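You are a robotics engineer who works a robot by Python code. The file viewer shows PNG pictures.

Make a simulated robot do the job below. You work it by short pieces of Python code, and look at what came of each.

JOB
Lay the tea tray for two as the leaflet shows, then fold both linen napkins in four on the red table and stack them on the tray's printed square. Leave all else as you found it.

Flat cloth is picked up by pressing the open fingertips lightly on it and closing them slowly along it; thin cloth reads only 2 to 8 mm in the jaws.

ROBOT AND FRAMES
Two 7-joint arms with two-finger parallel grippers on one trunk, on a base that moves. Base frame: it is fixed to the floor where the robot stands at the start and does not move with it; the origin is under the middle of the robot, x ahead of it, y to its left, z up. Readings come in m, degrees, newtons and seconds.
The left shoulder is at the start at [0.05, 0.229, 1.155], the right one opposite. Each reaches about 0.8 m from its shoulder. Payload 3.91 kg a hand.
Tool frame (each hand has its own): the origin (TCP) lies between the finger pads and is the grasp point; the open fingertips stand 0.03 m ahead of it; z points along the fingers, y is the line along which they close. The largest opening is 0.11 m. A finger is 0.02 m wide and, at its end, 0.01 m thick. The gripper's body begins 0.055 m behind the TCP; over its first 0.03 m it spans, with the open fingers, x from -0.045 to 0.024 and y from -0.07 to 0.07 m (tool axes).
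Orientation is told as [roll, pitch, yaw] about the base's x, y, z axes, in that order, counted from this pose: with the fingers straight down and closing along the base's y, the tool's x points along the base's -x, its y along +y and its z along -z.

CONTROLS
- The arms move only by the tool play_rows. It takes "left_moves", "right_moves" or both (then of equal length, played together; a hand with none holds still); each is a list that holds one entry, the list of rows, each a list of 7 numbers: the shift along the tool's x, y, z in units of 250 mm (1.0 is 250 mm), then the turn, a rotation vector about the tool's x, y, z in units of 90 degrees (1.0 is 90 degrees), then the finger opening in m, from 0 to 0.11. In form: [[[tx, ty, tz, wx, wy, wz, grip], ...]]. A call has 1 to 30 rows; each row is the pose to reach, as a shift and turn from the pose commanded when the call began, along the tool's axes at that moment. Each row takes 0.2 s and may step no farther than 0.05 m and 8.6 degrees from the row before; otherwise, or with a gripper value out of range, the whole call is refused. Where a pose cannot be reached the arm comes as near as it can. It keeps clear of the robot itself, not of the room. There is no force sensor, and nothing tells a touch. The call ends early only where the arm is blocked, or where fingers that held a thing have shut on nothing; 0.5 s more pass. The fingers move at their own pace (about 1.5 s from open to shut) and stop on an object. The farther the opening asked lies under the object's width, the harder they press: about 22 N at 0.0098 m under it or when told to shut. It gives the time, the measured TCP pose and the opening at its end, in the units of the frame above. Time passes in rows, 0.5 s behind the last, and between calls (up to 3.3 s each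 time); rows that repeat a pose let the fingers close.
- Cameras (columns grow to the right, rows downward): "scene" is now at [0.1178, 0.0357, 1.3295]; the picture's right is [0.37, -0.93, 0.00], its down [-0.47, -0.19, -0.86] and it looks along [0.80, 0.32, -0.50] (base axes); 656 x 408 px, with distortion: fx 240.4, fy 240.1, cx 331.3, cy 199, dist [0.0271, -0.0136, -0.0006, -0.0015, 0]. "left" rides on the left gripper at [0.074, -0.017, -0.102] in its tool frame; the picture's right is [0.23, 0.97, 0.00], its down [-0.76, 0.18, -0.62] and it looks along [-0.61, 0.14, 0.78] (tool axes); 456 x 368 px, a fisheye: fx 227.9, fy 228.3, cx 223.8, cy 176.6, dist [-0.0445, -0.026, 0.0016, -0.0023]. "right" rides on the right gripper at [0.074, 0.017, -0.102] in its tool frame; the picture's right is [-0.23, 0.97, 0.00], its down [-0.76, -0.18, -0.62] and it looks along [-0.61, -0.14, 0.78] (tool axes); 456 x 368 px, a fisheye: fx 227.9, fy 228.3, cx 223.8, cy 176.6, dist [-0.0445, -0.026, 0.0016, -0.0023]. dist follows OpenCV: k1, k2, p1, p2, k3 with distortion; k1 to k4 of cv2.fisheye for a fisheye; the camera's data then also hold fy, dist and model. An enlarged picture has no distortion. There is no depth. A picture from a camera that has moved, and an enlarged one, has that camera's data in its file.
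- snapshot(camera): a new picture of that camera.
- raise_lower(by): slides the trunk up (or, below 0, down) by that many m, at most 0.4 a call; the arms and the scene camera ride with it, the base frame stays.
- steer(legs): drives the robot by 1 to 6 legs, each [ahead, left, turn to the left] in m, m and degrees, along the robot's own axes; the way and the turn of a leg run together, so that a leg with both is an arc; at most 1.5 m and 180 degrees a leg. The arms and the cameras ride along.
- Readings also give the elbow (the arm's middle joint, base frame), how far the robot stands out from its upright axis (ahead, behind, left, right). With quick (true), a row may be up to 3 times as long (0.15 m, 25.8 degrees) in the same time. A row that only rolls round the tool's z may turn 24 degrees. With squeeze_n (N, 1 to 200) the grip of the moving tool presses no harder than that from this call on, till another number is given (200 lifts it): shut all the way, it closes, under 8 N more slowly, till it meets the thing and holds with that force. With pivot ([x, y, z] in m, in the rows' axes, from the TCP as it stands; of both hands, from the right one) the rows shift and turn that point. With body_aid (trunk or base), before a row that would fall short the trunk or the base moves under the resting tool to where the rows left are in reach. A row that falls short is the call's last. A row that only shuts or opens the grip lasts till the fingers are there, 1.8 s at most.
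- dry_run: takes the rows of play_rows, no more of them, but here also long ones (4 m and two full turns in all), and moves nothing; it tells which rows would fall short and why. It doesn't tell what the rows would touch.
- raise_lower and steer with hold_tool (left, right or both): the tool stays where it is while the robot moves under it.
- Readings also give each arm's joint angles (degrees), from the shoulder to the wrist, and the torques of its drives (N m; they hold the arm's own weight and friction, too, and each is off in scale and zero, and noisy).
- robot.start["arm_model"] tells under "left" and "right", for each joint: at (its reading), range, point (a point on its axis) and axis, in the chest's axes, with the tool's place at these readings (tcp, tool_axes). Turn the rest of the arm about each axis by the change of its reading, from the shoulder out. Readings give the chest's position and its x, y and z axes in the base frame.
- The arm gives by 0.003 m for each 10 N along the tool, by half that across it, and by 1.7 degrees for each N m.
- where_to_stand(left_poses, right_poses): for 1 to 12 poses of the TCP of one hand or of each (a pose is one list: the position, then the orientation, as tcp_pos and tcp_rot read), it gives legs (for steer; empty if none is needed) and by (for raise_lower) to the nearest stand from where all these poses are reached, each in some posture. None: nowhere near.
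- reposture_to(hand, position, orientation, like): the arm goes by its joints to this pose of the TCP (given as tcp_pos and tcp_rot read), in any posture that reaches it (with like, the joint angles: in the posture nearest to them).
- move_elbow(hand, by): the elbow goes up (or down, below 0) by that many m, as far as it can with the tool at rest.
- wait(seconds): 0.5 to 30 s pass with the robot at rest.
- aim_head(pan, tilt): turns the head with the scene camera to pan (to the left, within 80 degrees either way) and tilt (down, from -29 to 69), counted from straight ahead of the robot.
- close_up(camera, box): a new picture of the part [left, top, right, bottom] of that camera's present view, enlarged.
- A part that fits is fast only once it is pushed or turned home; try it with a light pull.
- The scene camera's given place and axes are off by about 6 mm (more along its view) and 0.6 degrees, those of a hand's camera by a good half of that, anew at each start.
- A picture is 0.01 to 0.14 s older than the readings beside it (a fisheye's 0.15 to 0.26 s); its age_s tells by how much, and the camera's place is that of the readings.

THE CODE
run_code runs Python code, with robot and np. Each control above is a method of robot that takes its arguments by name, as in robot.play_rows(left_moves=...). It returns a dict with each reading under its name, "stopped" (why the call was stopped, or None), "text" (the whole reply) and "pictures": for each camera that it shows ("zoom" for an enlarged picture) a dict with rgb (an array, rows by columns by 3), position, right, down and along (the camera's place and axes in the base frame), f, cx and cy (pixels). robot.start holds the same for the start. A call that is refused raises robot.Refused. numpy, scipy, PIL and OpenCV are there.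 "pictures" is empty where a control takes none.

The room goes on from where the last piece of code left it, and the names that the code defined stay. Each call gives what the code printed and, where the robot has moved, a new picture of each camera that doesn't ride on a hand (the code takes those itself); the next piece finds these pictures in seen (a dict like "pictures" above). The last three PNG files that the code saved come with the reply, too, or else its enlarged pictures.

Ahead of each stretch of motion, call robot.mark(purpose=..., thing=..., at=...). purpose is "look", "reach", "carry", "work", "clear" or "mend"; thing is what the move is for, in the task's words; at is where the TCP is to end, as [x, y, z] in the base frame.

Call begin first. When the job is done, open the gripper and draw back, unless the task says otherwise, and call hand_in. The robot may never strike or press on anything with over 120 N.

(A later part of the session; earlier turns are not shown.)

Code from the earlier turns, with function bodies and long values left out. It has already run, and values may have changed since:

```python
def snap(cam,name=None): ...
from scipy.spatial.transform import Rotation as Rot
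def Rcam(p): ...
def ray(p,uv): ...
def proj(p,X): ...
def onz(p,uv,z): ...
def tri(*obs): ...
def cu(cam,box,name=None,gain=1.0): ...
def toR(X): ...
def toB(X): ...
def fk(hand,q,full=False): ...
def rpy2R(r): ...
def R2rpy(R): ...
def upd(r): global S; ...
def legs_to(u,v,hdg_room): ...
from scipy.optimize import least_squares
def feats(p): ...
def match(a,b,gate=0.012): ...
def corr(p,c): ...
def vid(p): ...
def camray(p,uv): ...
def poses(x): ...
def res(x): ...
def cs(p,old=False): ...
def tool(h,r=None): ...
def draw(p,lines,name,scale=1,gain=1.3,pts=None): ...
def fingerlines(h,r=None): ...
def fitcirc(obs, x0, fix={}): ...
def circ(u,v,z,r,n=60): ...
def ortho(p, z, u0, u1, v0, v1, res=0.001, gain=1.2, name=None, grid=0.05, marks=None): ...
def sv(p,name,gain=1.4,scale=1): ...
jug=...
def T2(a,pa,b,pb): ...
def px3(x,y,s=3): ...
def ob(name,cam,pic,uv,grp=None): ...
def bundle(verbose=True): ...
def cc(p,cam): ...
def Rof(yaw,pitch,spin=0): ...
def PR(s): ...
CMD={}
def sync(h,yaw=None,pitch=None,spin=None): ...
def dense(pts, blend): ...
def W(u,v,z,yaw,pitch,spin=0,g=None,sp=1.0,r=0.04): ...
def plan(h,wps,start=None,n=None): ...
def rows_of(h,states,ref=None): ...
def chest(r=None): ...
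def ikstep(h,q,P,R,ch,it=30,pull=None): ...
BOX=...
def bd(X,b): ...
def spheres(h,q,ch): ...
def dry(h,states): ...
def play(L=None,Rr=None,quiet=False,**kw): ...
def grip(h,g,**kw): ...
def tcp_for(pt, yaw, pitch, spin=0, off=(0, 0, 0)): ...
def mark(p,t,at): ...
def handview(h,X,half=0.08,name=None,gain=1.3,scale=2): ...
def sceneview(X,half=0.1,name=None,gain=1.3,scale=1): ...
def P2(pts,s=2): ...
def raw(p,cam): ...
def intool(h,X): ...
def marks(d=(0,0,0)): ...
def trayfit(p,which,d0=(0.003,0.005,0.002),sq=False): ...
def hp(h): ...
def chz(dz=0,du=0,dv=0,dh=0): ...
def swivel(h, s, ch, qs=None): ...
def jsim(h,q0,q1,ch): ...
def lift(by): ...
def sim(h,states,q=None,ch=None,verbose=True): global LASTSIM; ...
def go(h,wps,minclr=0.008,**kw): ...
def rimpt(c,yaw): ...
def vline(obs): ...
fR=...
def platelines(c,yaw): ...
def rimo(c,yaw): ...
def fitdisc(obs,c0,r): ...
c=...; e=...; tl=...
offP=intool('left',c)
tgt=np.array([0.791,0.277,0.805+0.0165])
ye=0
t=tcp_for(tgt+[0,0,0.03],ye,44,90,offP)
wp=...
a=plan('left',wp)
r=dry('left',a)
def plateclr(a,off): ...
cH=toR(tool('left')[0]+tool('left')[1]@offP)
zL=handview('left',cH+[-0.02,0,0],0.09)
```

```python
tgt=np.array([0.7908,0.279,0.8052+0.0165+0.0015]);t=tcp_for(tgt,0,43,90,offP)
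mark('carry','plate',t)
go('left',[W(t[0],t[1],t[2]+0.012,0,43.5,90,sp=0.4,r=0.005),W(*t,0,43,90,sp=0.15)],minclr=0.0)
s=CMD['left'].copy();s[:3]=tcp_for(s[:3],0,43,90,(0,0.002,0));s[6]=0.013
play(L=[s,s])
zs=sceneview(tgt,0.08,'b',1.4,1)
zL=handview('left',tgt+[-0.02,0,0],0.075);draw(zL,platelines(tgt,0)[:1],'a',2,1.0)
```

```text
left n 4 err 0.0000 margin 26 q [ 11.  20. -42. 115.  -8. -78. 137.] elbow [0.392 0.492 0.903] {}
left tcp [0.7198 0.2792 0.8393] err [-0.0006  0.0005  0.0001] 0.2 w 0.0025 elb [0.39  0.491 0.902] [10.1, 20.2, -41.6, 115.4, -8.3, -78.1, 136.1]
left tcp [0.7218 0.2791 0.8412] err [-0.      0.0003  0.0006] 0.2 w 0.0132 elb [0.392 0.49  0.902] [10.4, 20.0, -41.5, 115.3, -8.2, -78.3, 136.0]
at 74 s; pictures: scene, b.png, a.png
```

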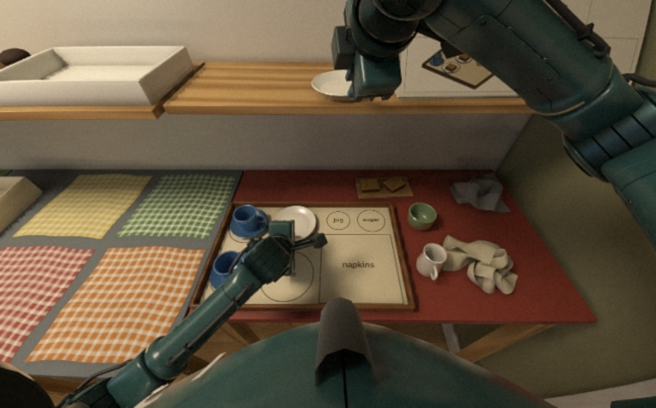

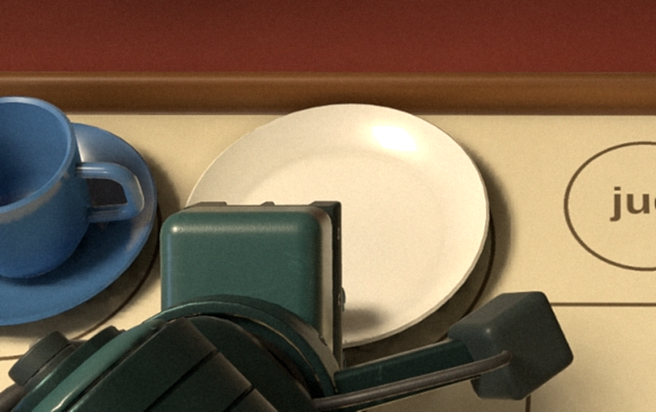

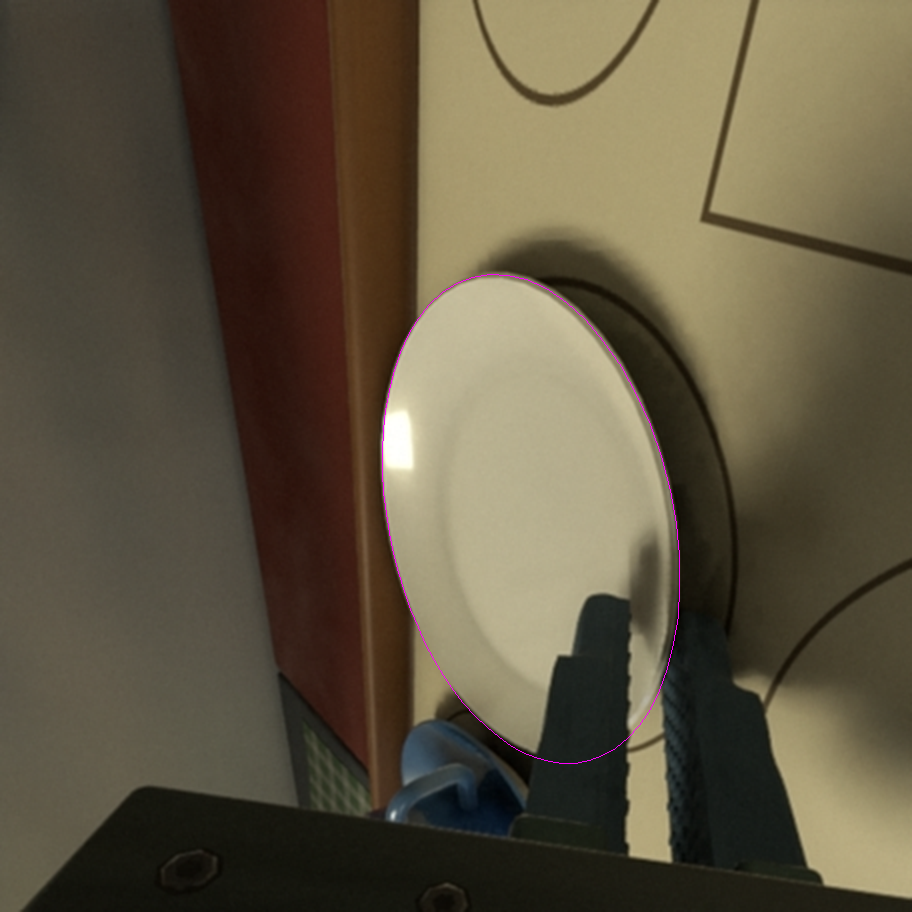

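```python
def go2(wl,wr,minclr=0.008,**kw):
    a=plan('left',wl);b=plan('right',wr)
    for h,x in(('left',a),('right',b)):
        sim(h,x);assert LASTSIM[0]<0.002 and LASTSIM[2]>=minclr,'unsafe plan'
    return play(L=a,Rr=b,**kw)
s=CMD['left']
wl=[W(s[0]-0.022,s[1],s[2]+0.02,0,43,90,sp=0.3,r=0.01),W(0.685,0.29,0.94,0,40,80,r=0.04),W(0.66,0.54,1.0,-25,25,15,g=0.05)]
rp=rimo(fR,10)
t1=tcp_for(rp,10,44,90,(0,0.002,0.04));t2=tcp_for(rp,10,44,90,(0,0.0045,0.026));tg=tcp_for(rp,10,44,90,(0,0.0072,0.0195))
wr=[W(*t1,10,44,90,sp=0.4,r=0.005),W(*t2,10,44,90,sp=0.2,r=0.002),W(*tg,10,44,90,sp=0.1)]
mark('reach','plate',tg)
go2(wl,wr,minclr=0.0)
print(intool('right',rp))
zR=handview('right',rp+[0.03,0,0],0.07);draw(zR,platelines(fR,10)[:1],'a',2,1.0)
zs=sceneview([0.72,0.3,0.81],0.13,'b',1.3,1)
```

```text
left n 17 err 0.0001 margin 6 q [-19.  76.  23. 125.  79. -76.  19.] elbow [0.319 0.699 1.12 ] {}
right n 5 err 0.0001 margin 14 q [ 86.  20. -63. 103.  50. -97. -30.] elbow [ 0.624 -0.151  1.177] {}
left tcp [0.6601 0.5397 0.9991] err [ 0.0001 -0.0003 -0.0009] 0.1 w 0.0505 elb [0.319 0.698 1.117] [-17.4, 75.3, 22.0, 124.8, 79.0, -76.2, 18.9]
right tcp [0.8097 0.1364 1.1703] err [ 0.0001 -0.0001 -0.0006] 0.3 w 0.016 elb [ 0.623 -0.152  1.176] [85.6, 20.3, -63.1, 103.0, 49.6, -96.9, -30.0]
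[-0.0001  0.0069  0.0189]
at 79 s; pictures: scene, a.png, b.png
```

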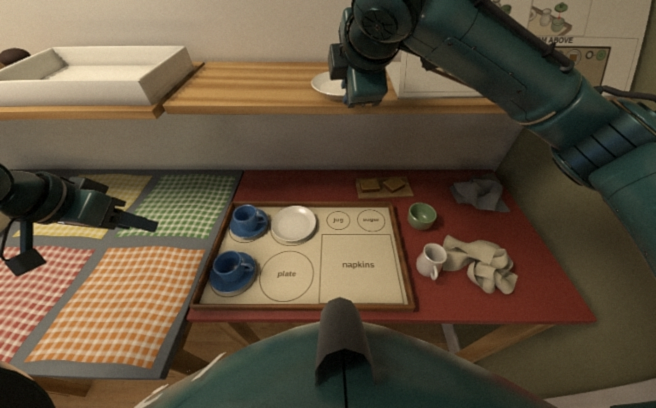

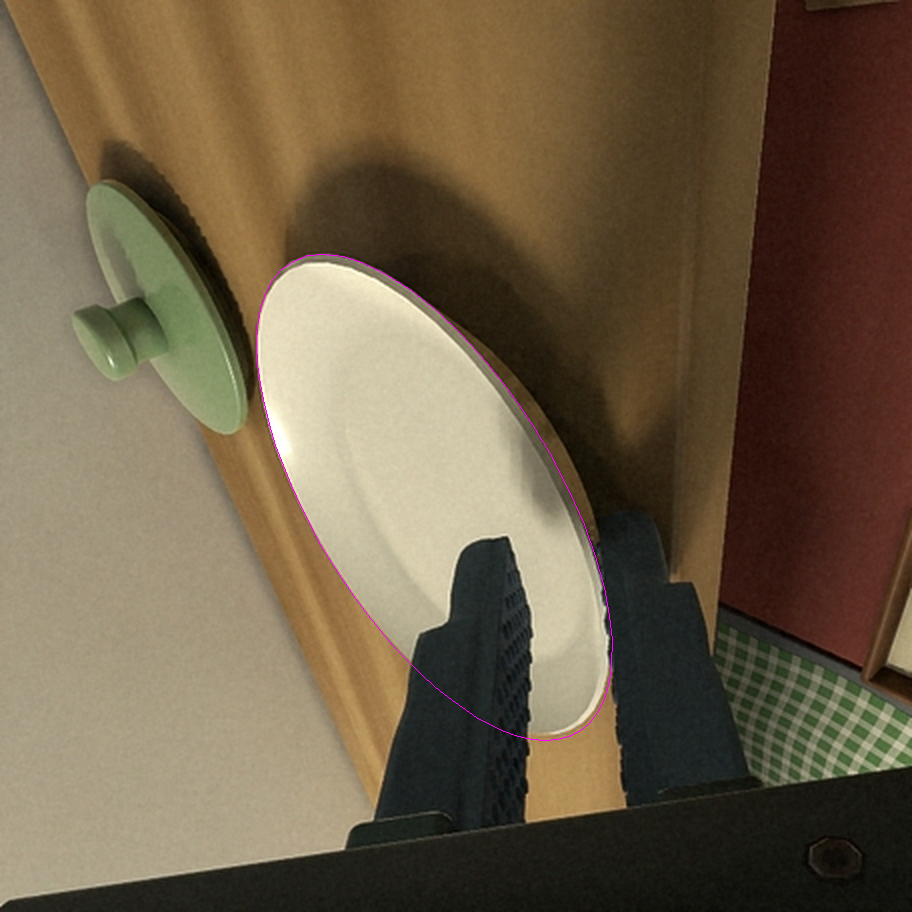

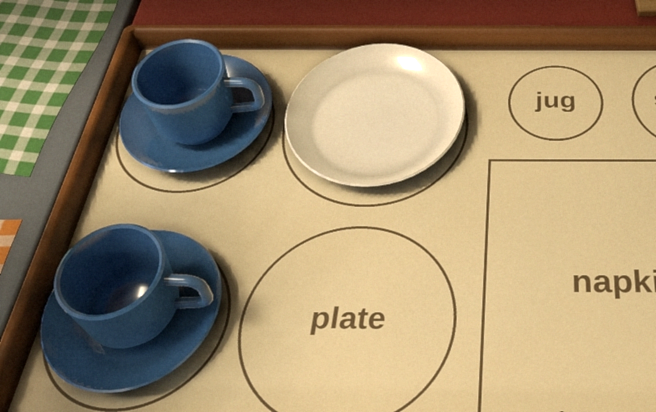

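```python
r=grip('right',0.0)
assert r['right_gripper_width']>0.0008
s=CMD['right'];mark('carry','plate',[0.637,0.207,0.86])
go('right',[W(s[0]-0.004,s[1],s[2]+0.02,10,44,90,sp=0.3,r=0.01),W(s[0]-0.03,s[1]+0.005,s[2]+0.03,14,44,90,sp=0.4)])
cH=toR(tool('right')[0]+tool('right')[1]@offP)
zR=handview('right',cH+[-0.02,0,0],0.075);draw(zR,platelines(cH,0)[:1],'a',2,1.0)
tgt=np.array([0.649,0.277,0.802+0.0165]);ye=75;t=tcp_for(tgt+[0,0,0.03],ye,44,90,offP);print(t)
wp=[W(0.665,0.15,1.20,50,44,90,sp=0.8,r=0.035),W(0.65,0.18,0.97,68,44,90,sp=0.8,r=0.05),W(*t,ye,44,90,sp=0.6)]
a=plan('right',wp);sim('right',a);r=dry('right',a);print(plateclr(a,offP))
```

```text
right tcp [0.8098 0.1363 1.17  ] err [ 0.0002 -0.0002 -0.0009] 0.1 w 0.004 elb [ 0.623 -0.152  1.176] [85.6, 20.3, -63.1, 102.9, 49.7, -96.9, -30.0]
right n 4 err 0.0000 margin 15 q [  88.   20.  -60.  107.   55. -100.  -31.] elbow [ 0.624 -0.152  1.191] {}
right tcp [0.7797 0.1412 1.2   ] err [ 0.0001 -0.0003 -0.0009] 0.1 w 0.004 elb [ 0.624 -0.152  1.19 ] [88.1, 20.3, -59.9, 106.8, 54.5, -100.4, -30.9]
[0.6309 0.2086 0.8633]
right n 18 err 0.0000 margin 13 q [ 42.  32. -76. 115.  47. -50. -87.] elbow [ 0.515 -0.208  0.991] {}
every row is in reach
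0.03153109058968906
at 81 s; pictures: scene, a.png
```

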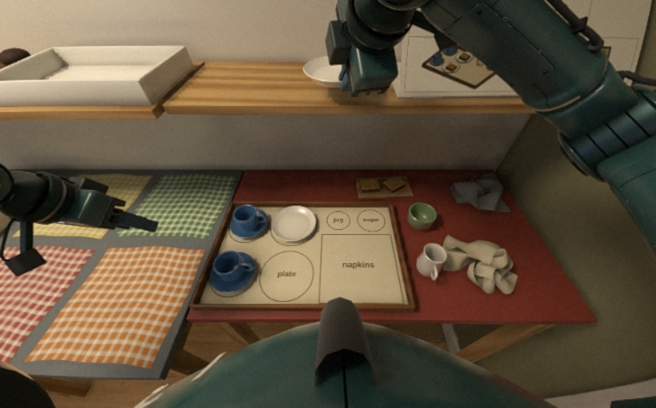

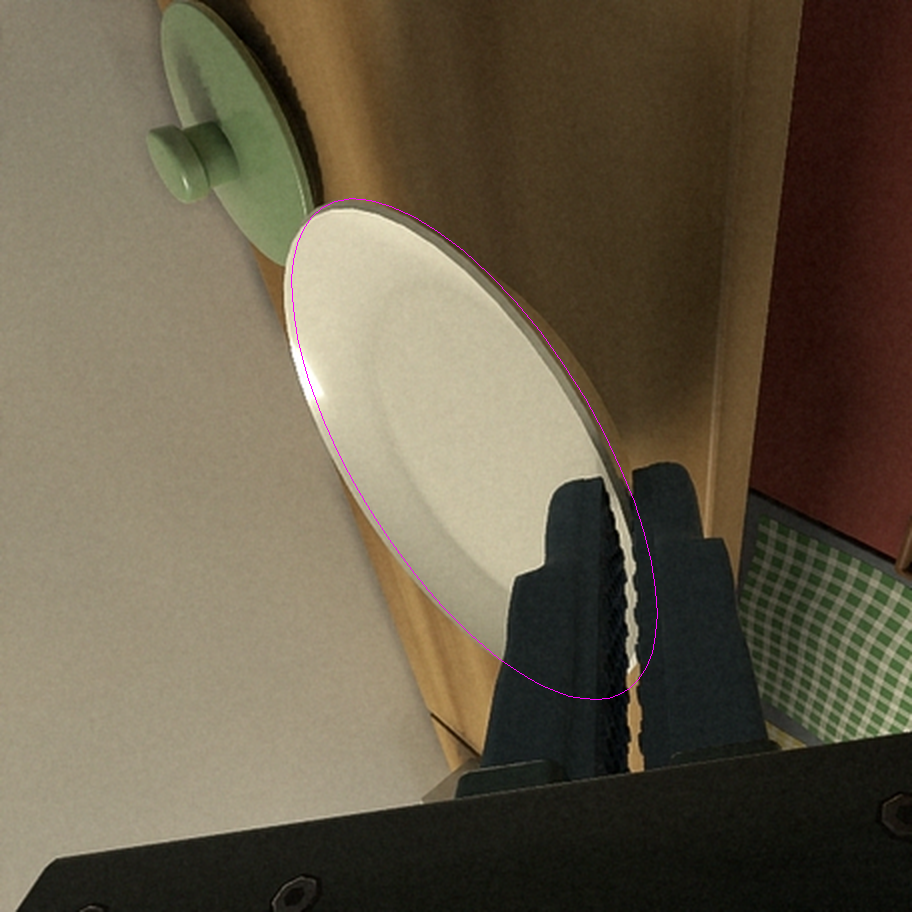

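```python
mark('carry','plate',t)
go('right',wp)
cH=toR(tool('right')[0]+tool('right')[1]@offP)
zR=handview('right',cH+[0,-0.02,0],0.075);draw(zR,platelines(cH,0)[:1]+marks((0.001,0.004,-0.004)),'a',2,1.0)
d,sc=trayfit(hp('right'),['plN','jug','sug'],(0.001,0.004,-0.004),sq=True);print(d,sc)
zs=sceneview(cH,0.1,'b',1.4,1)
```

```text
right n 18 err 0.0000 margin 13 q [ 42.  32. -76. 115.  47. -50. -87.] elbow [ 0.515 -0.208  0.991] {}
right tcp [0.6309 0.2088 0.8618] err [-0.0001  0.0002 -0.0015] 0.2 w 0.004 elb [ 0.518 -0.208  0.994] [43.2, 31.9, -77.1, 115.2, 46.4, -49.9, -86.4]
[-0.0021  0.0051 -0.0041] 0.044
at 85 s; pictures: scene, a.png, b.png
```

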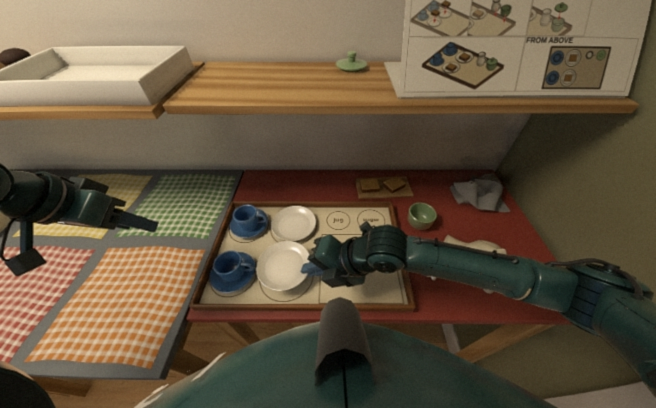

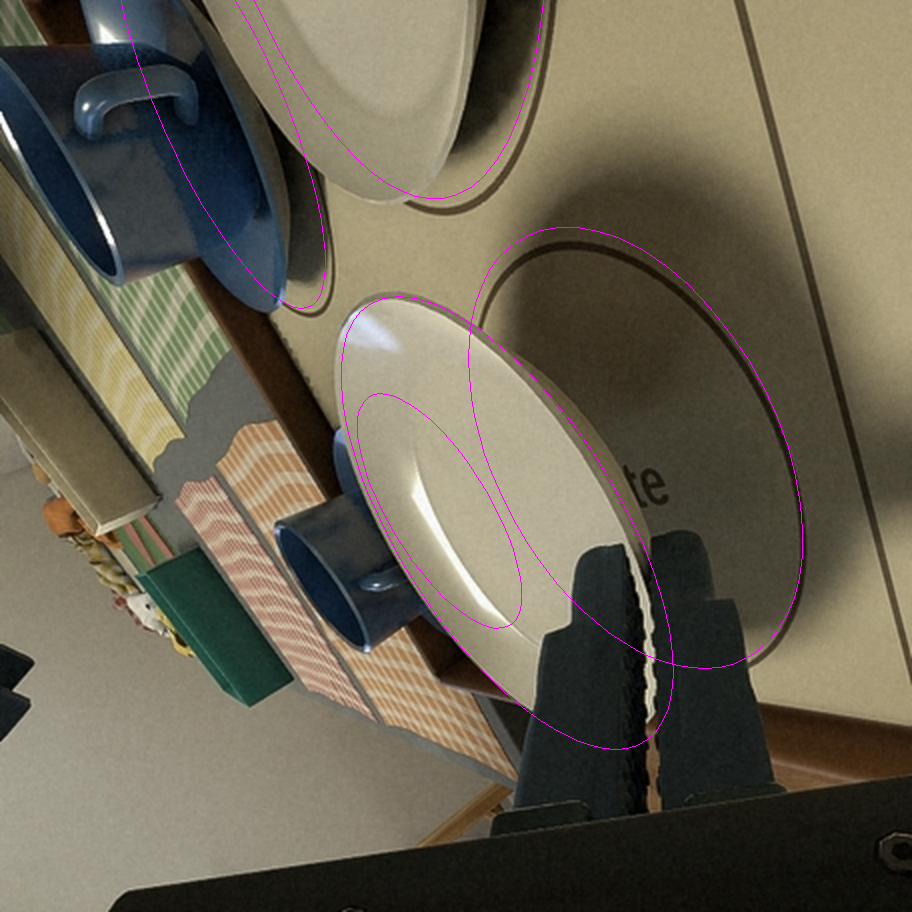

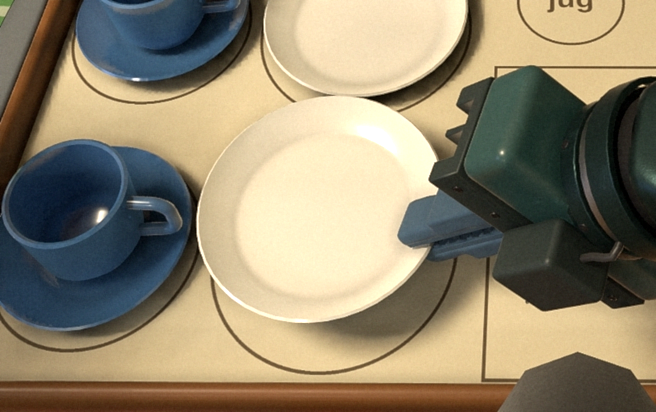

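```python
c,tl,e=fitdisc([(zR,P2([(390,292),(335,370),(352,310),(480,330),(560,400),(620,490),(365,490),(440,620),(520,700)]))],cH,0.06);print(c,tl,e,intool('right',c));offP2=intool('right',c)
assert np.linalg.norm(offP2-offP)<0.005
tgt=np.array([0.6479+d[0],0.274+d[1]-0.001,0.806+d[2]+0.0165+0.0015]);t=tcp_for(tgt,ye,43,90,offP2)
mark('carry','plate',t)
go('right',[W(t[0],t[1],t[2]+0.012,ye,43.5,90,sp=0.4,r=0.005),W(*t,ye,43,90,sp=0.15)],minclr=0.0)
s=CMD['right'].copy();s[:3]=tcp_for(s[:3],ye,43,90,(0,0.002,0));s[6]=0.014
play(Rr=[s,s])
zs=sceneview(tgt,0.08,'b',1.4,1)
def rect(c,ang,l,w,z):
    a=np.radians(ang);e1=np.array([np.sin(a),-np.cos(a),0]);e2=np.array([np.cos(a),np.sin(a),0]);c=np.array([c[0],c[1],z])
    return toB(np.array([c+e1*l/2*i+e2*w/2*j for i,j in[(-1,-1),(-1,1),(1,1),(1,-1),(-1,-1)]]))
k2=np.array([0.9425+0.002,-0.028+0.003,0.821]);k1=np.array([0.937+0.002,0.049+0.003,0.821])
tpk=tcp_for(k2+[0.004,0.003,-0.009],32,30,0,(0,0,0.07));print(tpk)
back=np.array([-np.cos(np.radians(ye)),-np.sin(np.radians(ye)),0])
wp=[W(*(s[:3]+back*0.022+[0,0,0.02]),ye,43,90,sp=0.3,r=0.01),W(0.66,0.14,0.92,62,38,65,r=0.04),W(0.78,0.02,0.915,36,32,8,g=0.068,r=0.05),W(*tpk,32,30,0,g=0.068)]
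sim('right',plan('right',wp))
```

```text
[0.6499 0.2755 0.8472] [ 0.2579 -1.2637] 0.24 [ 0.0009 -0.04    0.0585]
right n 4 err 0.0001 margin 29 q [ 41.  31. -79. 112.  44. -48. -87.] elbow [ 0.512 -0.203  0.984] {}
right tcp [0.6274 0.2115 0.8355] err [ 0.0004 -0.0001  0.0001] 0.4 w 0.004 elb [ 0.511 -0.204  0.985] [41.0, 30.9, -78.7, 112.0, 44.2, -47.2, -87.3]
right tcp [0.6279 0.2136 0.8379] err [0.0006 0.0005 0.0011] 0.4 w 0.0132 elb [ 0.513 -0.201  0.985] [41.3, 30.5, -78.6, 112.1, 44.0, -47.8, -87.0]
[ 0.9188 -0.0405  0.8726]
right n 22 err 0.0001 margin 20 q [ 50.  26. -42.  65.  53. -66. -11.] elbow [ 0.554 -0.187  1.02 ] {('wrist', 'shelf'): (0.001, 19)}
at 86 s; pictures: scene, b.png
```

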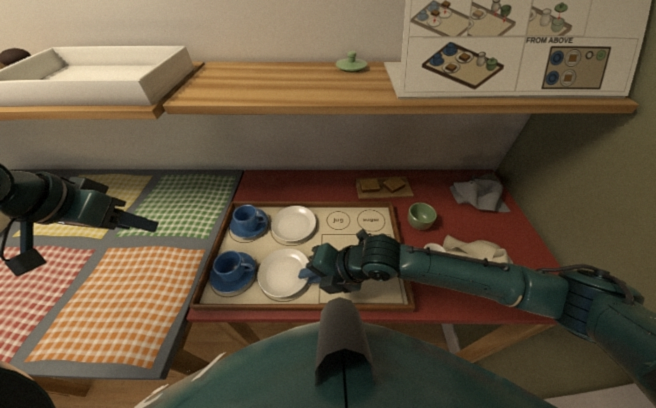

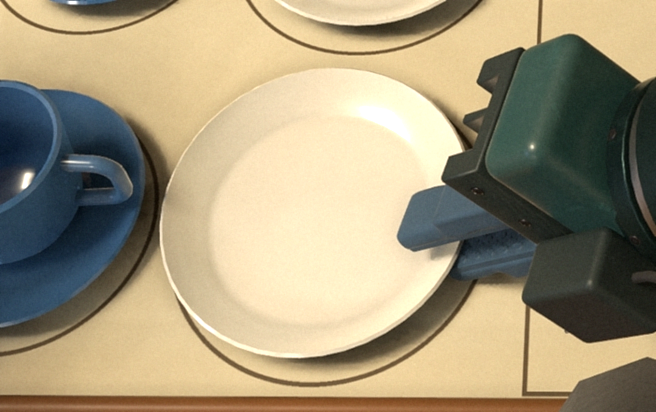

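```python
tpk=tcp_for(k2+[0.004,0.003,-0.009],32,35,0,(0,0,0.065))
wp=[W(*(s[:3]+back*0.022+[0,0,0.02]),ye,43,90,sp=0.3,r=0.01),W(0.66,0.15,0.91,62,40,62,r=0.04),W(0.78,0.04,0.89,36,37,6,g=0.068,r=0.05),W(0.87,-0.02,0.875,32,36,0,g=0.068,r=0.03),W(*tpk,32,35,0,g=0.068,sp=0.7)]
mark('reach','cake',tpk)
go('right',wp)
z=handview('right',k2+[0,0.02,0],0.075);draw(z,[rect(k2,32,0.055,0.044,0.821),rect(k1,5,0.055,0.044,0.821)]+fingerlines('right'),'a',2,1.6)
zs=sceneview([0.72,0.3,0.81],0.13,'b',1.3,1)
```

```text
right n 22 err 0.0000 margin 21 q [ 45.  27. -38.  68.  52. -62. -13.] elbow [ 0.539 -0.191  1.004] {('wrist', 'shelf'): (0.023, 19)}
right tcp [ 0.9175 -0.042   0.8651] err [ 0.0006 -0.0003 -0.0001] 0.1 w 0.0678 elb [ 0.538 -0.191  1.004] [45.5, 27.1, -38.2, 68.1, 51.6, -61.6, -13.2]
at 91 s; pictures: scene, a.png, b.png
```

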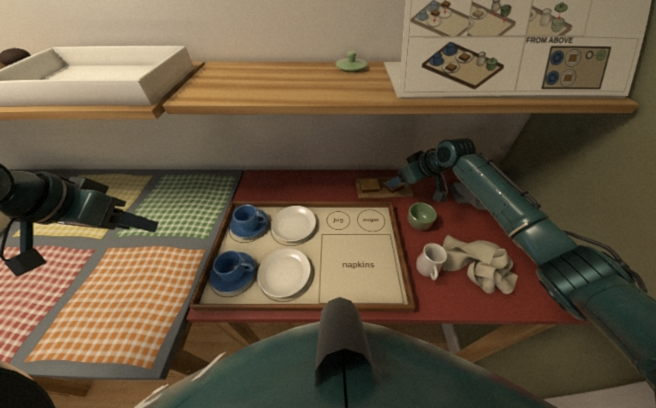

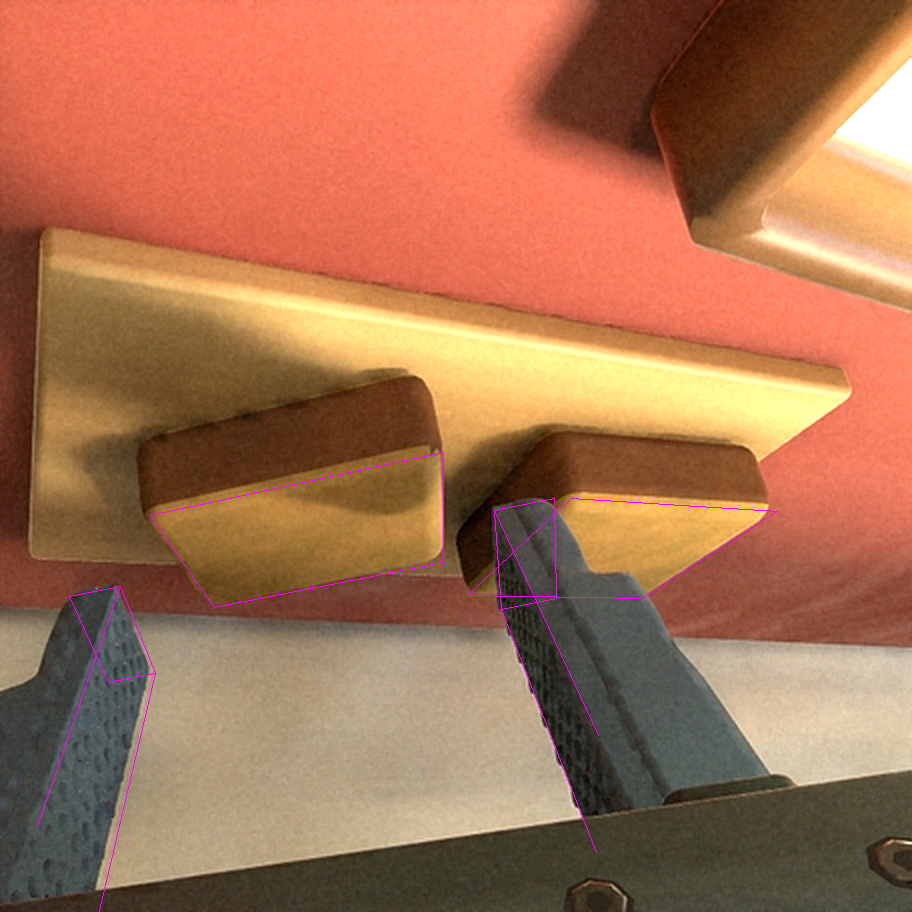

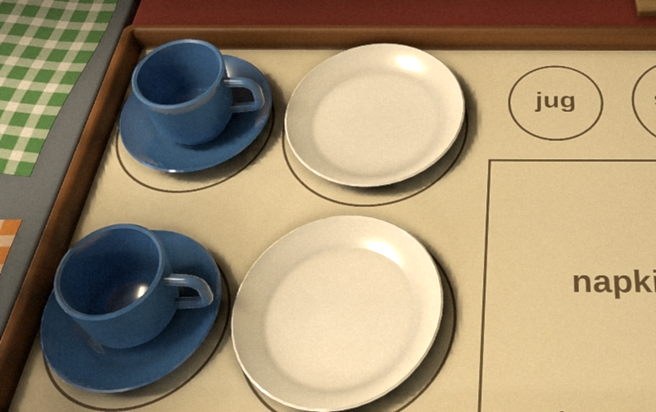

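```python
def onplane(p,uv,P0,n):
    d=toR(ray(p,uv)[0]);o=toR(p['position']);return o+d*(np.dot(P0-o,n)/np.dot(d,n))
fw=np.array([np.cos(np.radians(32)),np.sin(np.radians(32)),0])
print('bottom',onplane(z,px3(280,403,2),k2-fw*0.022,fw))
zb_=0.803
tip=np.array([k2[0],k2[1],zb_+0.009])+fw*0.005
tg=tcp_for(tip,32,34,0,(0,0,0.03));t1=tcp_for(tip,32,34,0,(0,0,0.05))
mark('reach','cake',tg)
go('right',[W(*t1,32,34,sp=0.4,r=0.005),W(*tg,32,34,sp=0.25)])
r=grip('right',0.0,squeeze_n=3)
assert 0.048<r['right_gripper_width']<0.059
offK=intool('right',np.array([k2[0],k2[1],zb_]));offK[1]=0;print(offK)
tgt=np.array([0.789,0.2765,0.802+0.004]);t=tcp_for(tgt+[0,0,0.03],0,34,0,offK)
mark('carry','cake',t)
go('right',[W(tg[0]-0.003,tg[1],tg[2]+0.036,32,34,sp=0.4,r=0.015),W(0.82,0.12,tg[2]+0.04,14,34,sp=0.8,r=0.05),W(t[0],t[1],t[2],0,34,sp=0.7)])
z=handview('right',tgt+[0,0,0.01],0.08);draw(z,[circ(0.789,0.2765,0.8185,0.06),rect(toR(tool('right')[0]+tool('right')[1]@offK),0,0.055,0.044,t[2]-tg[2]+0.821)],'a',2,1.2)
zs=sceneview(tgt,0.09,'b',1.3,1)
```

```text
bottom [ 0.926  -0.0369  0.803 ]
right n 4 err 0.0000 margin 45 q [ 48.  22. -40.  57.  51. -58. -17.] elbow [ 0.554 -0.165  1.006] {}
right tcp [ 0.9351 -0.0317  0.8368] err [ 0.0006 -0.0005 -0.0001] 0.3 w 0.0678 elb [ 0.554 -0.164  1.006] [48.0, 21.9, -39.5, 57.2, 51.0, -57.8, -17.3]
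right tcp [ 0.935  -0.0317  0.8368] err [ 0.0005 -0.0004 -0.0001] 0.3 w 0.0565 elb [ 0.554 -0.164  1.006] [47.9, 21.9, -39.5, 57.2, 51.0, -57.8, -17.2]
[0.0093 0.     0.0345]
right n 14 err 0.0000 margin 11 q [ 40. -12. -58.  74.  -2. -88.  59.] elbow [0.525 0.021 0.966] {('wrist', 'shelf'): (0.016, 3)}
right tcp [0.7778 0.2764 0.8689] err [ 0.0004 -0.0001 -0.0009] 0.4 w 0.054 elb [0.52  0.025 0.963] [38.4, -12.9, -56.1, 74.4, -3.8, -87.6, 57.0]
at 97 s; pictures: scene, a.png, b.png
```

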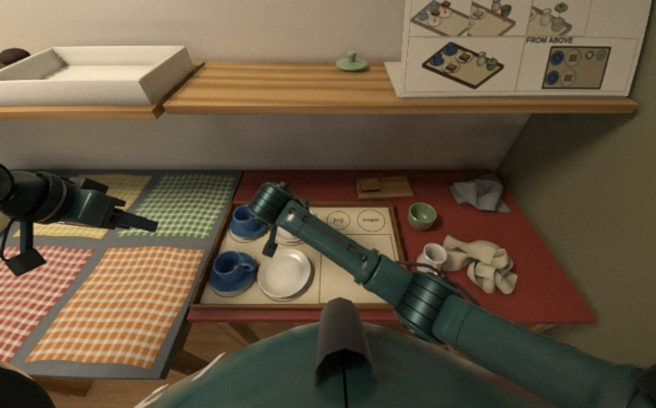

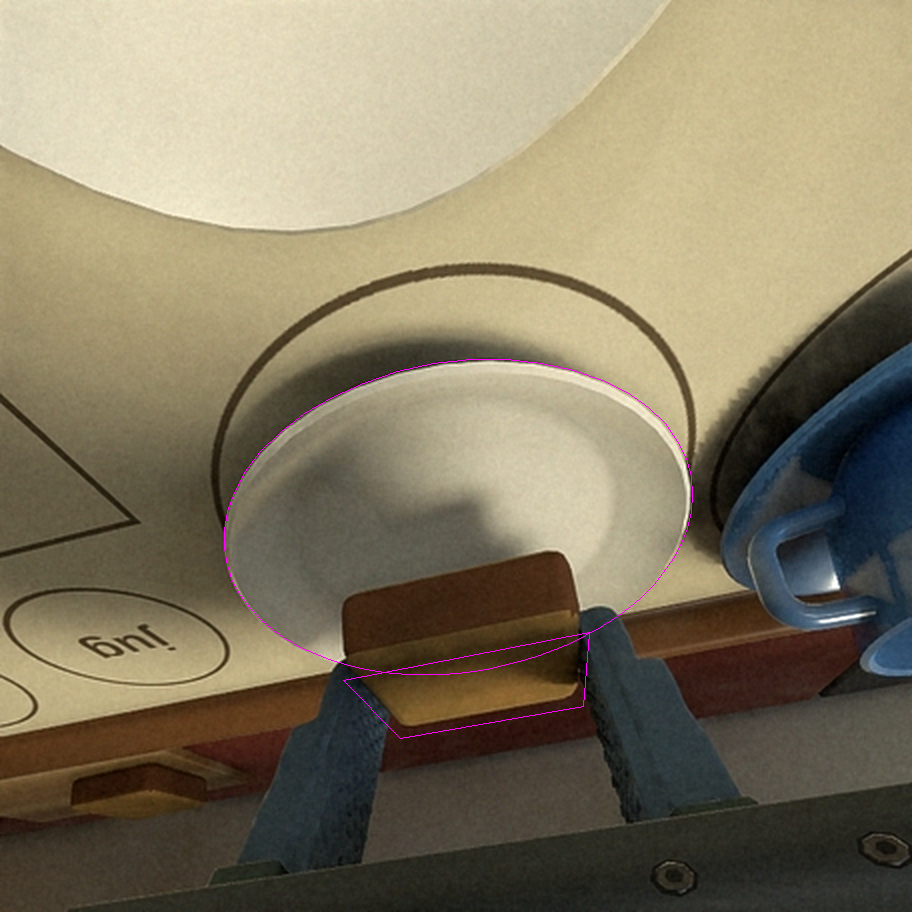

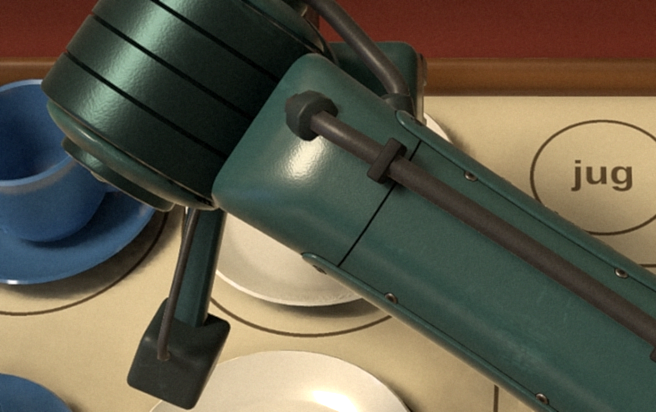

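```python
def boxpts(x): 
    L=np.array([[-.0215,.027,0],[-.0215,-.027,0],[-.0215,.027,.018],[-.0215,-.027,.018],[.0215,.027,.018],[.0215,-.027,.018]])
    return Rot.from_rotvec([0,x[3],0]).apply(L)+x[:3]
cB=toR(tool('right')[0]+tool('right')[1]@offK)
obs_=np.array(P2([(567,547),(341,597),(582,617),(343,664),(580,694),(402,729)]))
s_=least_squares(lambda x:(proj(z,toB(boxpts(x)))-obs_).ravel(),np.r_[cB,0],x_scale=[.001]*3+[.02]);print(cB,s_.x[:3],np.degrees(s_.x[3]),np.abs(s_.fun).max())
```

```text
[0.7895 0.2763 0.8351] [0.7896 0.2762 0.8322] -1.1990552881927927 1.1766834898866136
at 97 s; pictures: none, as the robot has not moved
```

```python
offK2=intool('right',s_.x[:3]);tgt=np.array([0.789,0.2765,0.8062]);t=tcp_for(tgt,0,34,0,offK2)
mark('carry','cake',t)
go('right',[W(t[0],t[1],t[2]+0.01,0,34,sp=0.35,r=0.005),W(*t,0,34,sp=0.12)])
grip('right',0.068)
fw=np.array([np.cos(np.radians(5)),np.sin(np.radians(5)),0])
tip=np.array([k1[0],k1[1],zb_+0.009])+fw*0.005
tpk=tcp_for(tip,5,35,0,(0,0,0.065))
mark('reach','cake',tpk)
go('right',[W(t[0]-0.005,t[1],t[2]+0.04,0,34,sp=0.45,r=0.015),W(0.83,0.13,0.88,3,35,r=0.05),W(*tpk,5,35,sp=0.7)])
z=handview('right',k1,0.075);draw(z,[rect(k1,5,0.055,0.044,0.821),rect(k1,5,0.055,0.044,0.803)],'a',2,1.6)
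zs=sceneview([0.72,0.3,0.81],0.13,'b',1.3,1)
```

```text
right n 4 err 0.0001 margin 10 q [ 37. -13. -57.  71.  -5. -84.  58.] elbow [0.514 0.024 0.958] {}
right tcp [0.7784 0.276  0.8441] err [ 0.0011 -0.0007  0.0012] 0.6 w 0.054 elb [0.517 0.021 0.96 ] [37.6, -12.2, -57.8, 71.3, -3.8, -83.6, 58.9]
right tcp [0.7774 0.276  0.8417] err [ 0.0001 -0.0006 -0.0012] 0.3 w 0.068 elb [0.516 0.023 0.96 ] [37.6, -12.5, -57.7, 70.9, -3.8, -83.8, 59.2]
right n 11 err 0.0000 margin 11 q [ 44.  14. -42.  74.  19. -71.  31.] elbow [ 0.547 -0.12   0.98 ] {('wrist', 'shelf'): (0.027, 9)}
right tcp [0.9078 0.0477 0.8651] err [ 0.0009 -0.0015 -0.0001] 0.4 w 0.068 elb [ 0.546 -0.118  0.977] [43.1, 13.1, -40.7, 73.9, 18.1, -70.6, 30.8]
at 101 s; pictures: scene, a.png, b.png
```

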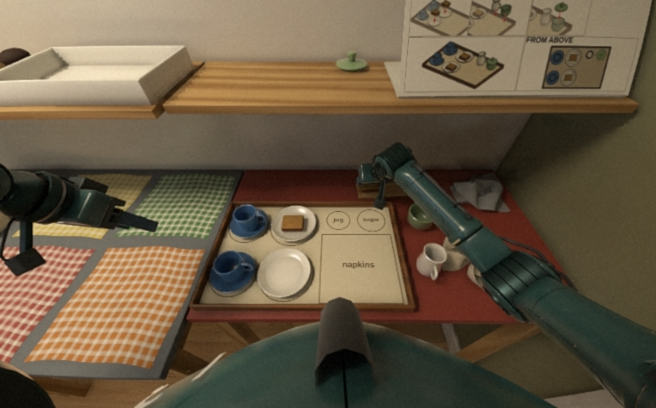

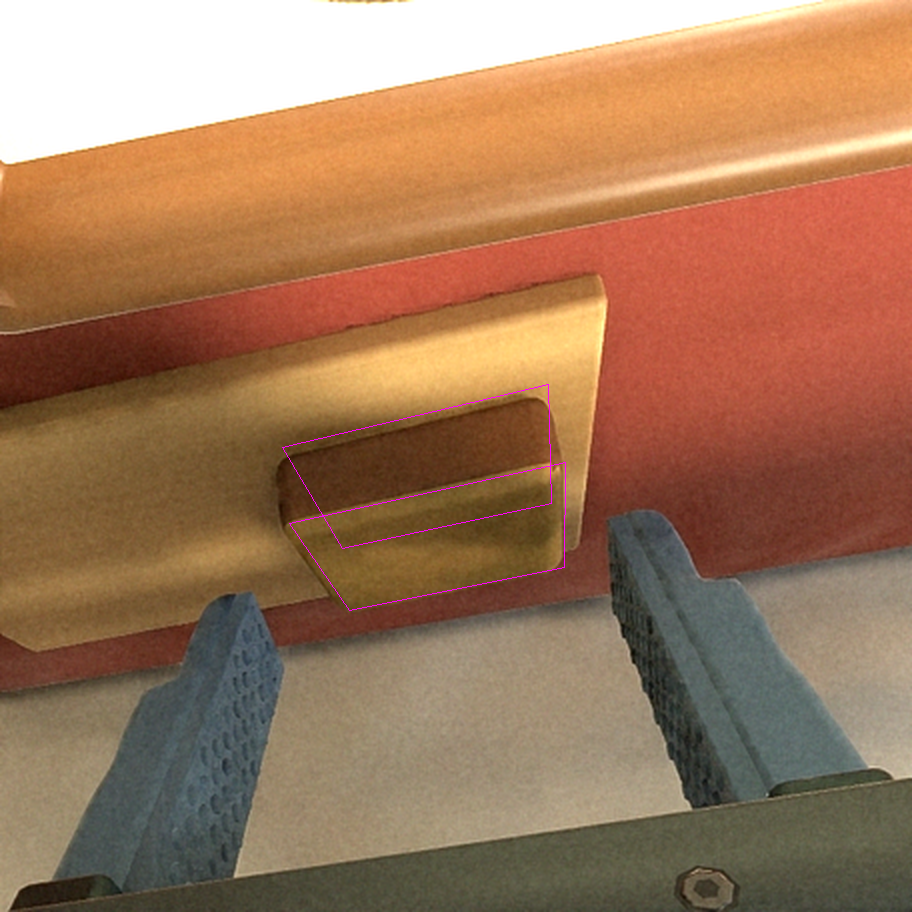

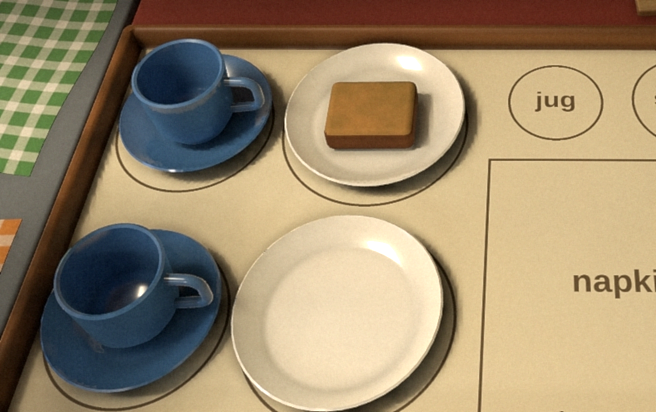

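```python
tg=tcp_for(tip+[0,0,0.0005],5,34,0,(0,0,0.03));t1=tcp_for(tip,5,34,0,(0,0,0.05))
mark('reach','cake',tg)
go('right',[W(*t1,5,34,sp=0.4,r=0.005),W(*tg,5,34,sp=0.25)])
s=CMD['right'].copy();s[6]=0.0
r=play(Rr=[s]*4,squeeze_n=3)
assert 0.048<r['right_gripper_width']<0.059
offK=intool('right',np.array([k1[0],k1[1],0.8035]));offK[1]=0;print(offK)
tgt=np.array([0.647,0.277,0.808]);t=tcp_for(tgt+[0,0,0.03],0,34,0,offK)
wp=[W(tg[0]-0.003,tg[1],tg[2]+0.036,5,34,sp=0.4,r=0.015),W(0.72,0.14,tg[2]+0.045,2,34,sp=0.8,r=0.06),W(t[0],t[1],t[2],0,34,sp=0.7)]
r=dry('right',plan('right',wp));assert 'every row is in reach' in r['text']
mark('carry','cake',t)
go('right',wp)
cB=toR(tool('right')[0]+tool('right')[1]@offK)
z=handview('right',tgt+[0,0,0.01],0.08);draw(z,[circ(0.647,0.277,0.8185,0.06),rect(cB,0,0.055,0.044,cB[2]+0.018)],'a',2,1.2)
```

```text
right n 4 err 0.0000 margin 33 q [ 46.  10. -41.  63.  19. -64.  28.] elbow [ 0.557 -0.1    0.985] {}
right tcp [0.9273 0.0506 0.8368] err [ 0.0001 -0.0004 -0.0006] 0.3 w 0.068 elb [ 0.555 -0.1    0.984] [45.3, 9.7, -41.1, 62.8, 18.4, -64.4, 28.4]
right tcp [0.9273 0.0507 0.8372] err [ 0.     -0.0003 -0.0002] 0.4 w 0.0548 elb [ 0.555 -0.1    0.984] [45.3, 9.8, -41.1, 62.8, 18.4, -64.4, 28.4]
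[0.0093 0.     0.0345]
every row is in reach
right n 14 err 0.0000 margin 11 q [  24.  -10.  -67.   99.  -13. -104.   64.] elbow [0.455 0.008 0.916] {('wrist', 'shelf'): (0.017, 2)}
right tcp [0.6362 0.2768 0.8704] err [ 0.0008 -0.0002 -0.0014] 0.3 w 0.0548 elb [0.466 0.004 0.92 ] [26.1, -8.6, -69.1, 98.9, -10.7, -104.1, 66.5]
at 107 s; pictures: scene, a.png
```

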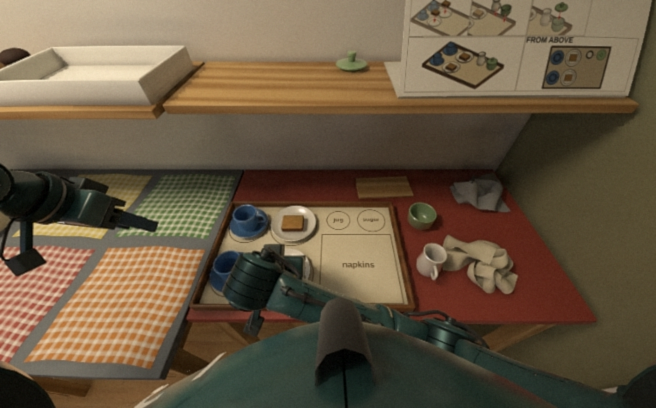

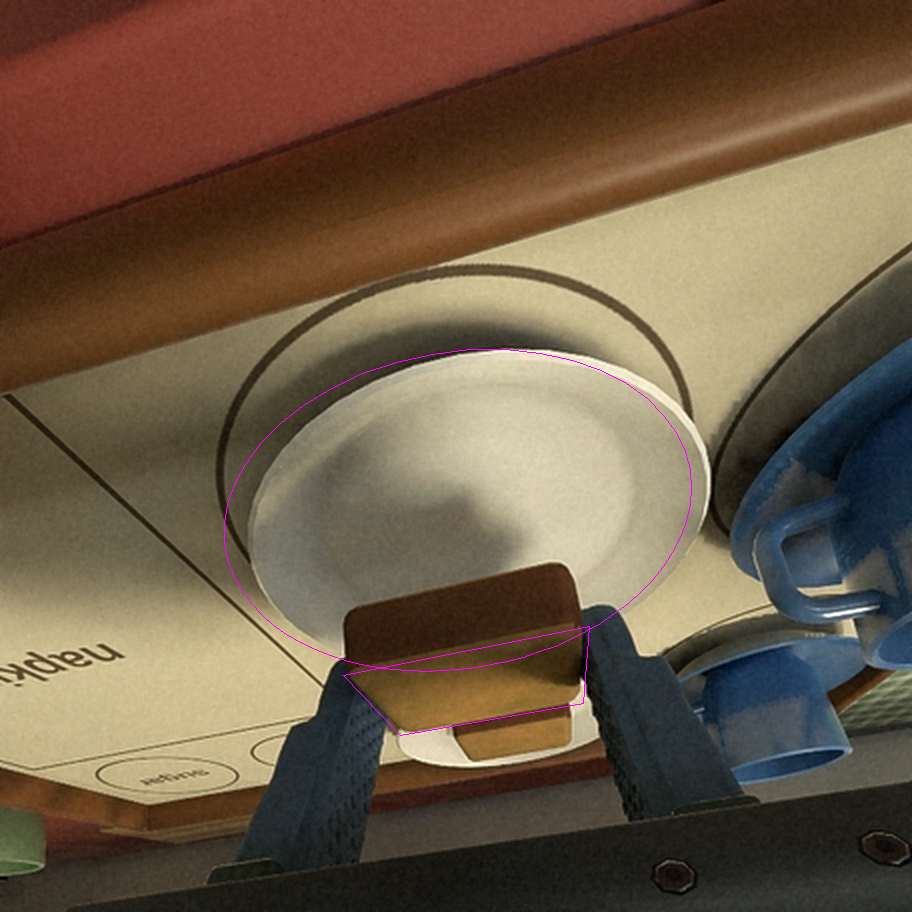

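```python
f,e=fitcirc([(z,P2([(249,530),(505,349),(711,485),(320,415),(650,385),(290,618),(670,580)]))],[0.647,0.28,0.8185,0.06],{3:0.06});print(f,e)
assert abs(f[2]-0.8185)<0.004
tgt=np.array([f[0],f[1],0.8075]);t=tcp_for(tgt,0,34,0,offK)
mark('carry','cake',t)
go('right',[W(t[0],t[1],t[2]+0.01,0,34,sp=0.35,r=0.005),W(*t,0,34,sp=0.12)])
s=CMD['right'].copy();s[6]=0.068;play(Rr=[s]*2)
jR=jug[:3]+[0.001,0.003,-0.003]
tpj=tcp_for(jR+[0,0,-0.014],-22,33,0,(0,0,0.075))
wp=[W(t[0]-0.003,t[1],t[2]+0.045,0,34,sp=0.45,r=0.015),W(0.64,0.12,0.935,-10,35,g=0.08,r=0.06),W(0.63,-0.03,0.935,-22,34,g=0.08,r=0.025),W(*tpj,-22,33,sp=0.7)]
a=plan('right',wp);q=sim('right',a);r=dry('right',a)
tj=tcp_for([0.809,0.153,0.802+0.069-0.014],75,33,0,(0,0,0.017))
b=plan('right',[W(0.66,-0.055,0.865,-22,33),W(0.66,-0.05,0.90,-22,33),W(0.70,0.08,0.90,35,33),W(tj[0],tj[1],tj[2]+0.015,75,33),W(*tj,75,33)],start=a[-1]);sim('right',b,q)
```

```text
[0.6491 0.2822 0.8178 0.06  ] 0.46
right n 4 err 0.0000 margin 12 q [ 25.  -8. -70.  94. -12. -99.  69.] elbow [0.46  0.002 0.917] {}
right tcp [0.6377 0.2825 0.842 ] err [0.0002 0.0003 0.0007] 0.3 w 0.055 elb [0.466 0.001 0.919] [26.1, -7.9, -71.3, 94.5, -10.1, -99.4, 69.6]
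right tcp [0.6385 0.2817 0.8406] err [ 0.001  -0.0005 -0.0007] 0.2 w 0.068 elb [ 0.465 -0.     0.919] [26.0, -7.9, -71.3, 94.2, -10.2, -99.3, 69.7]
right n 12 err 0.0001 margin 1 q [  -3.   10.  -19.  140.  -14. -108.   37.] elbow [ 0.328 -0.112  0.883] {}
every row is in reach
right n 16 err 0.0000 margin 6 q [ 37.   9. -32.  80.  49. -83. -41.] elbow [ 0.527 -0.099  0.955] {('wrist', 'shelf'): (0.012, 14)}
at 109 s; pictures: scene
```

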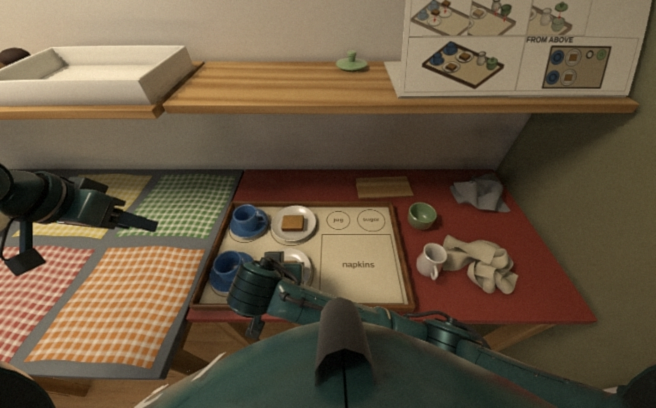

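```python
tpj=tcp_for(jR+[0,0,-0.014],-22,31,0,(0,0,0.068))
wp=[W(t[0]-0.003,t[1],t[2]+0.045,0,34,sp=0.45,r=0.015),W(0.655,0.12,0.92,-10,34,g=0.08,r=0.06),W(0.645,-0.035,0.925,-22,32,g=0.08,r=0.02),W(*tpj,-22,31,sp=0.7)]
r=dry('right',plan('right',wp));assert 'every row is in reach' in r['text']
mark('reach','jug',tpj)
go('right',wp)
z=handview('right',jR+[0,0,-0.02],0.065);draw(z,[circ(*jR,0.0248)]+fingerlines('right'),'a',2,1.1)
zs=sceneview([0.72,0.3,0.81],0.13,'b',1.3,1)
```

```text
every row is in reach
right n 12 err 0.0000 margin 0 q [   0.   17.  -21.  138.   -7. -110.   44.] elbow [ 0.347 -0.145  0.891] {}
right tcp [ 0.6377 -0.0453  0.907 ] err [ 0.0006 -0.0007 -0.0002] 0.2 w 0.08 elb [ 0.359 -0.171  0.901] [2.9, 22.4, -24.6, 137.9, -2.5, -110.6, 50.1]
at 112 s; pictures: scene, a.png, b.png
```

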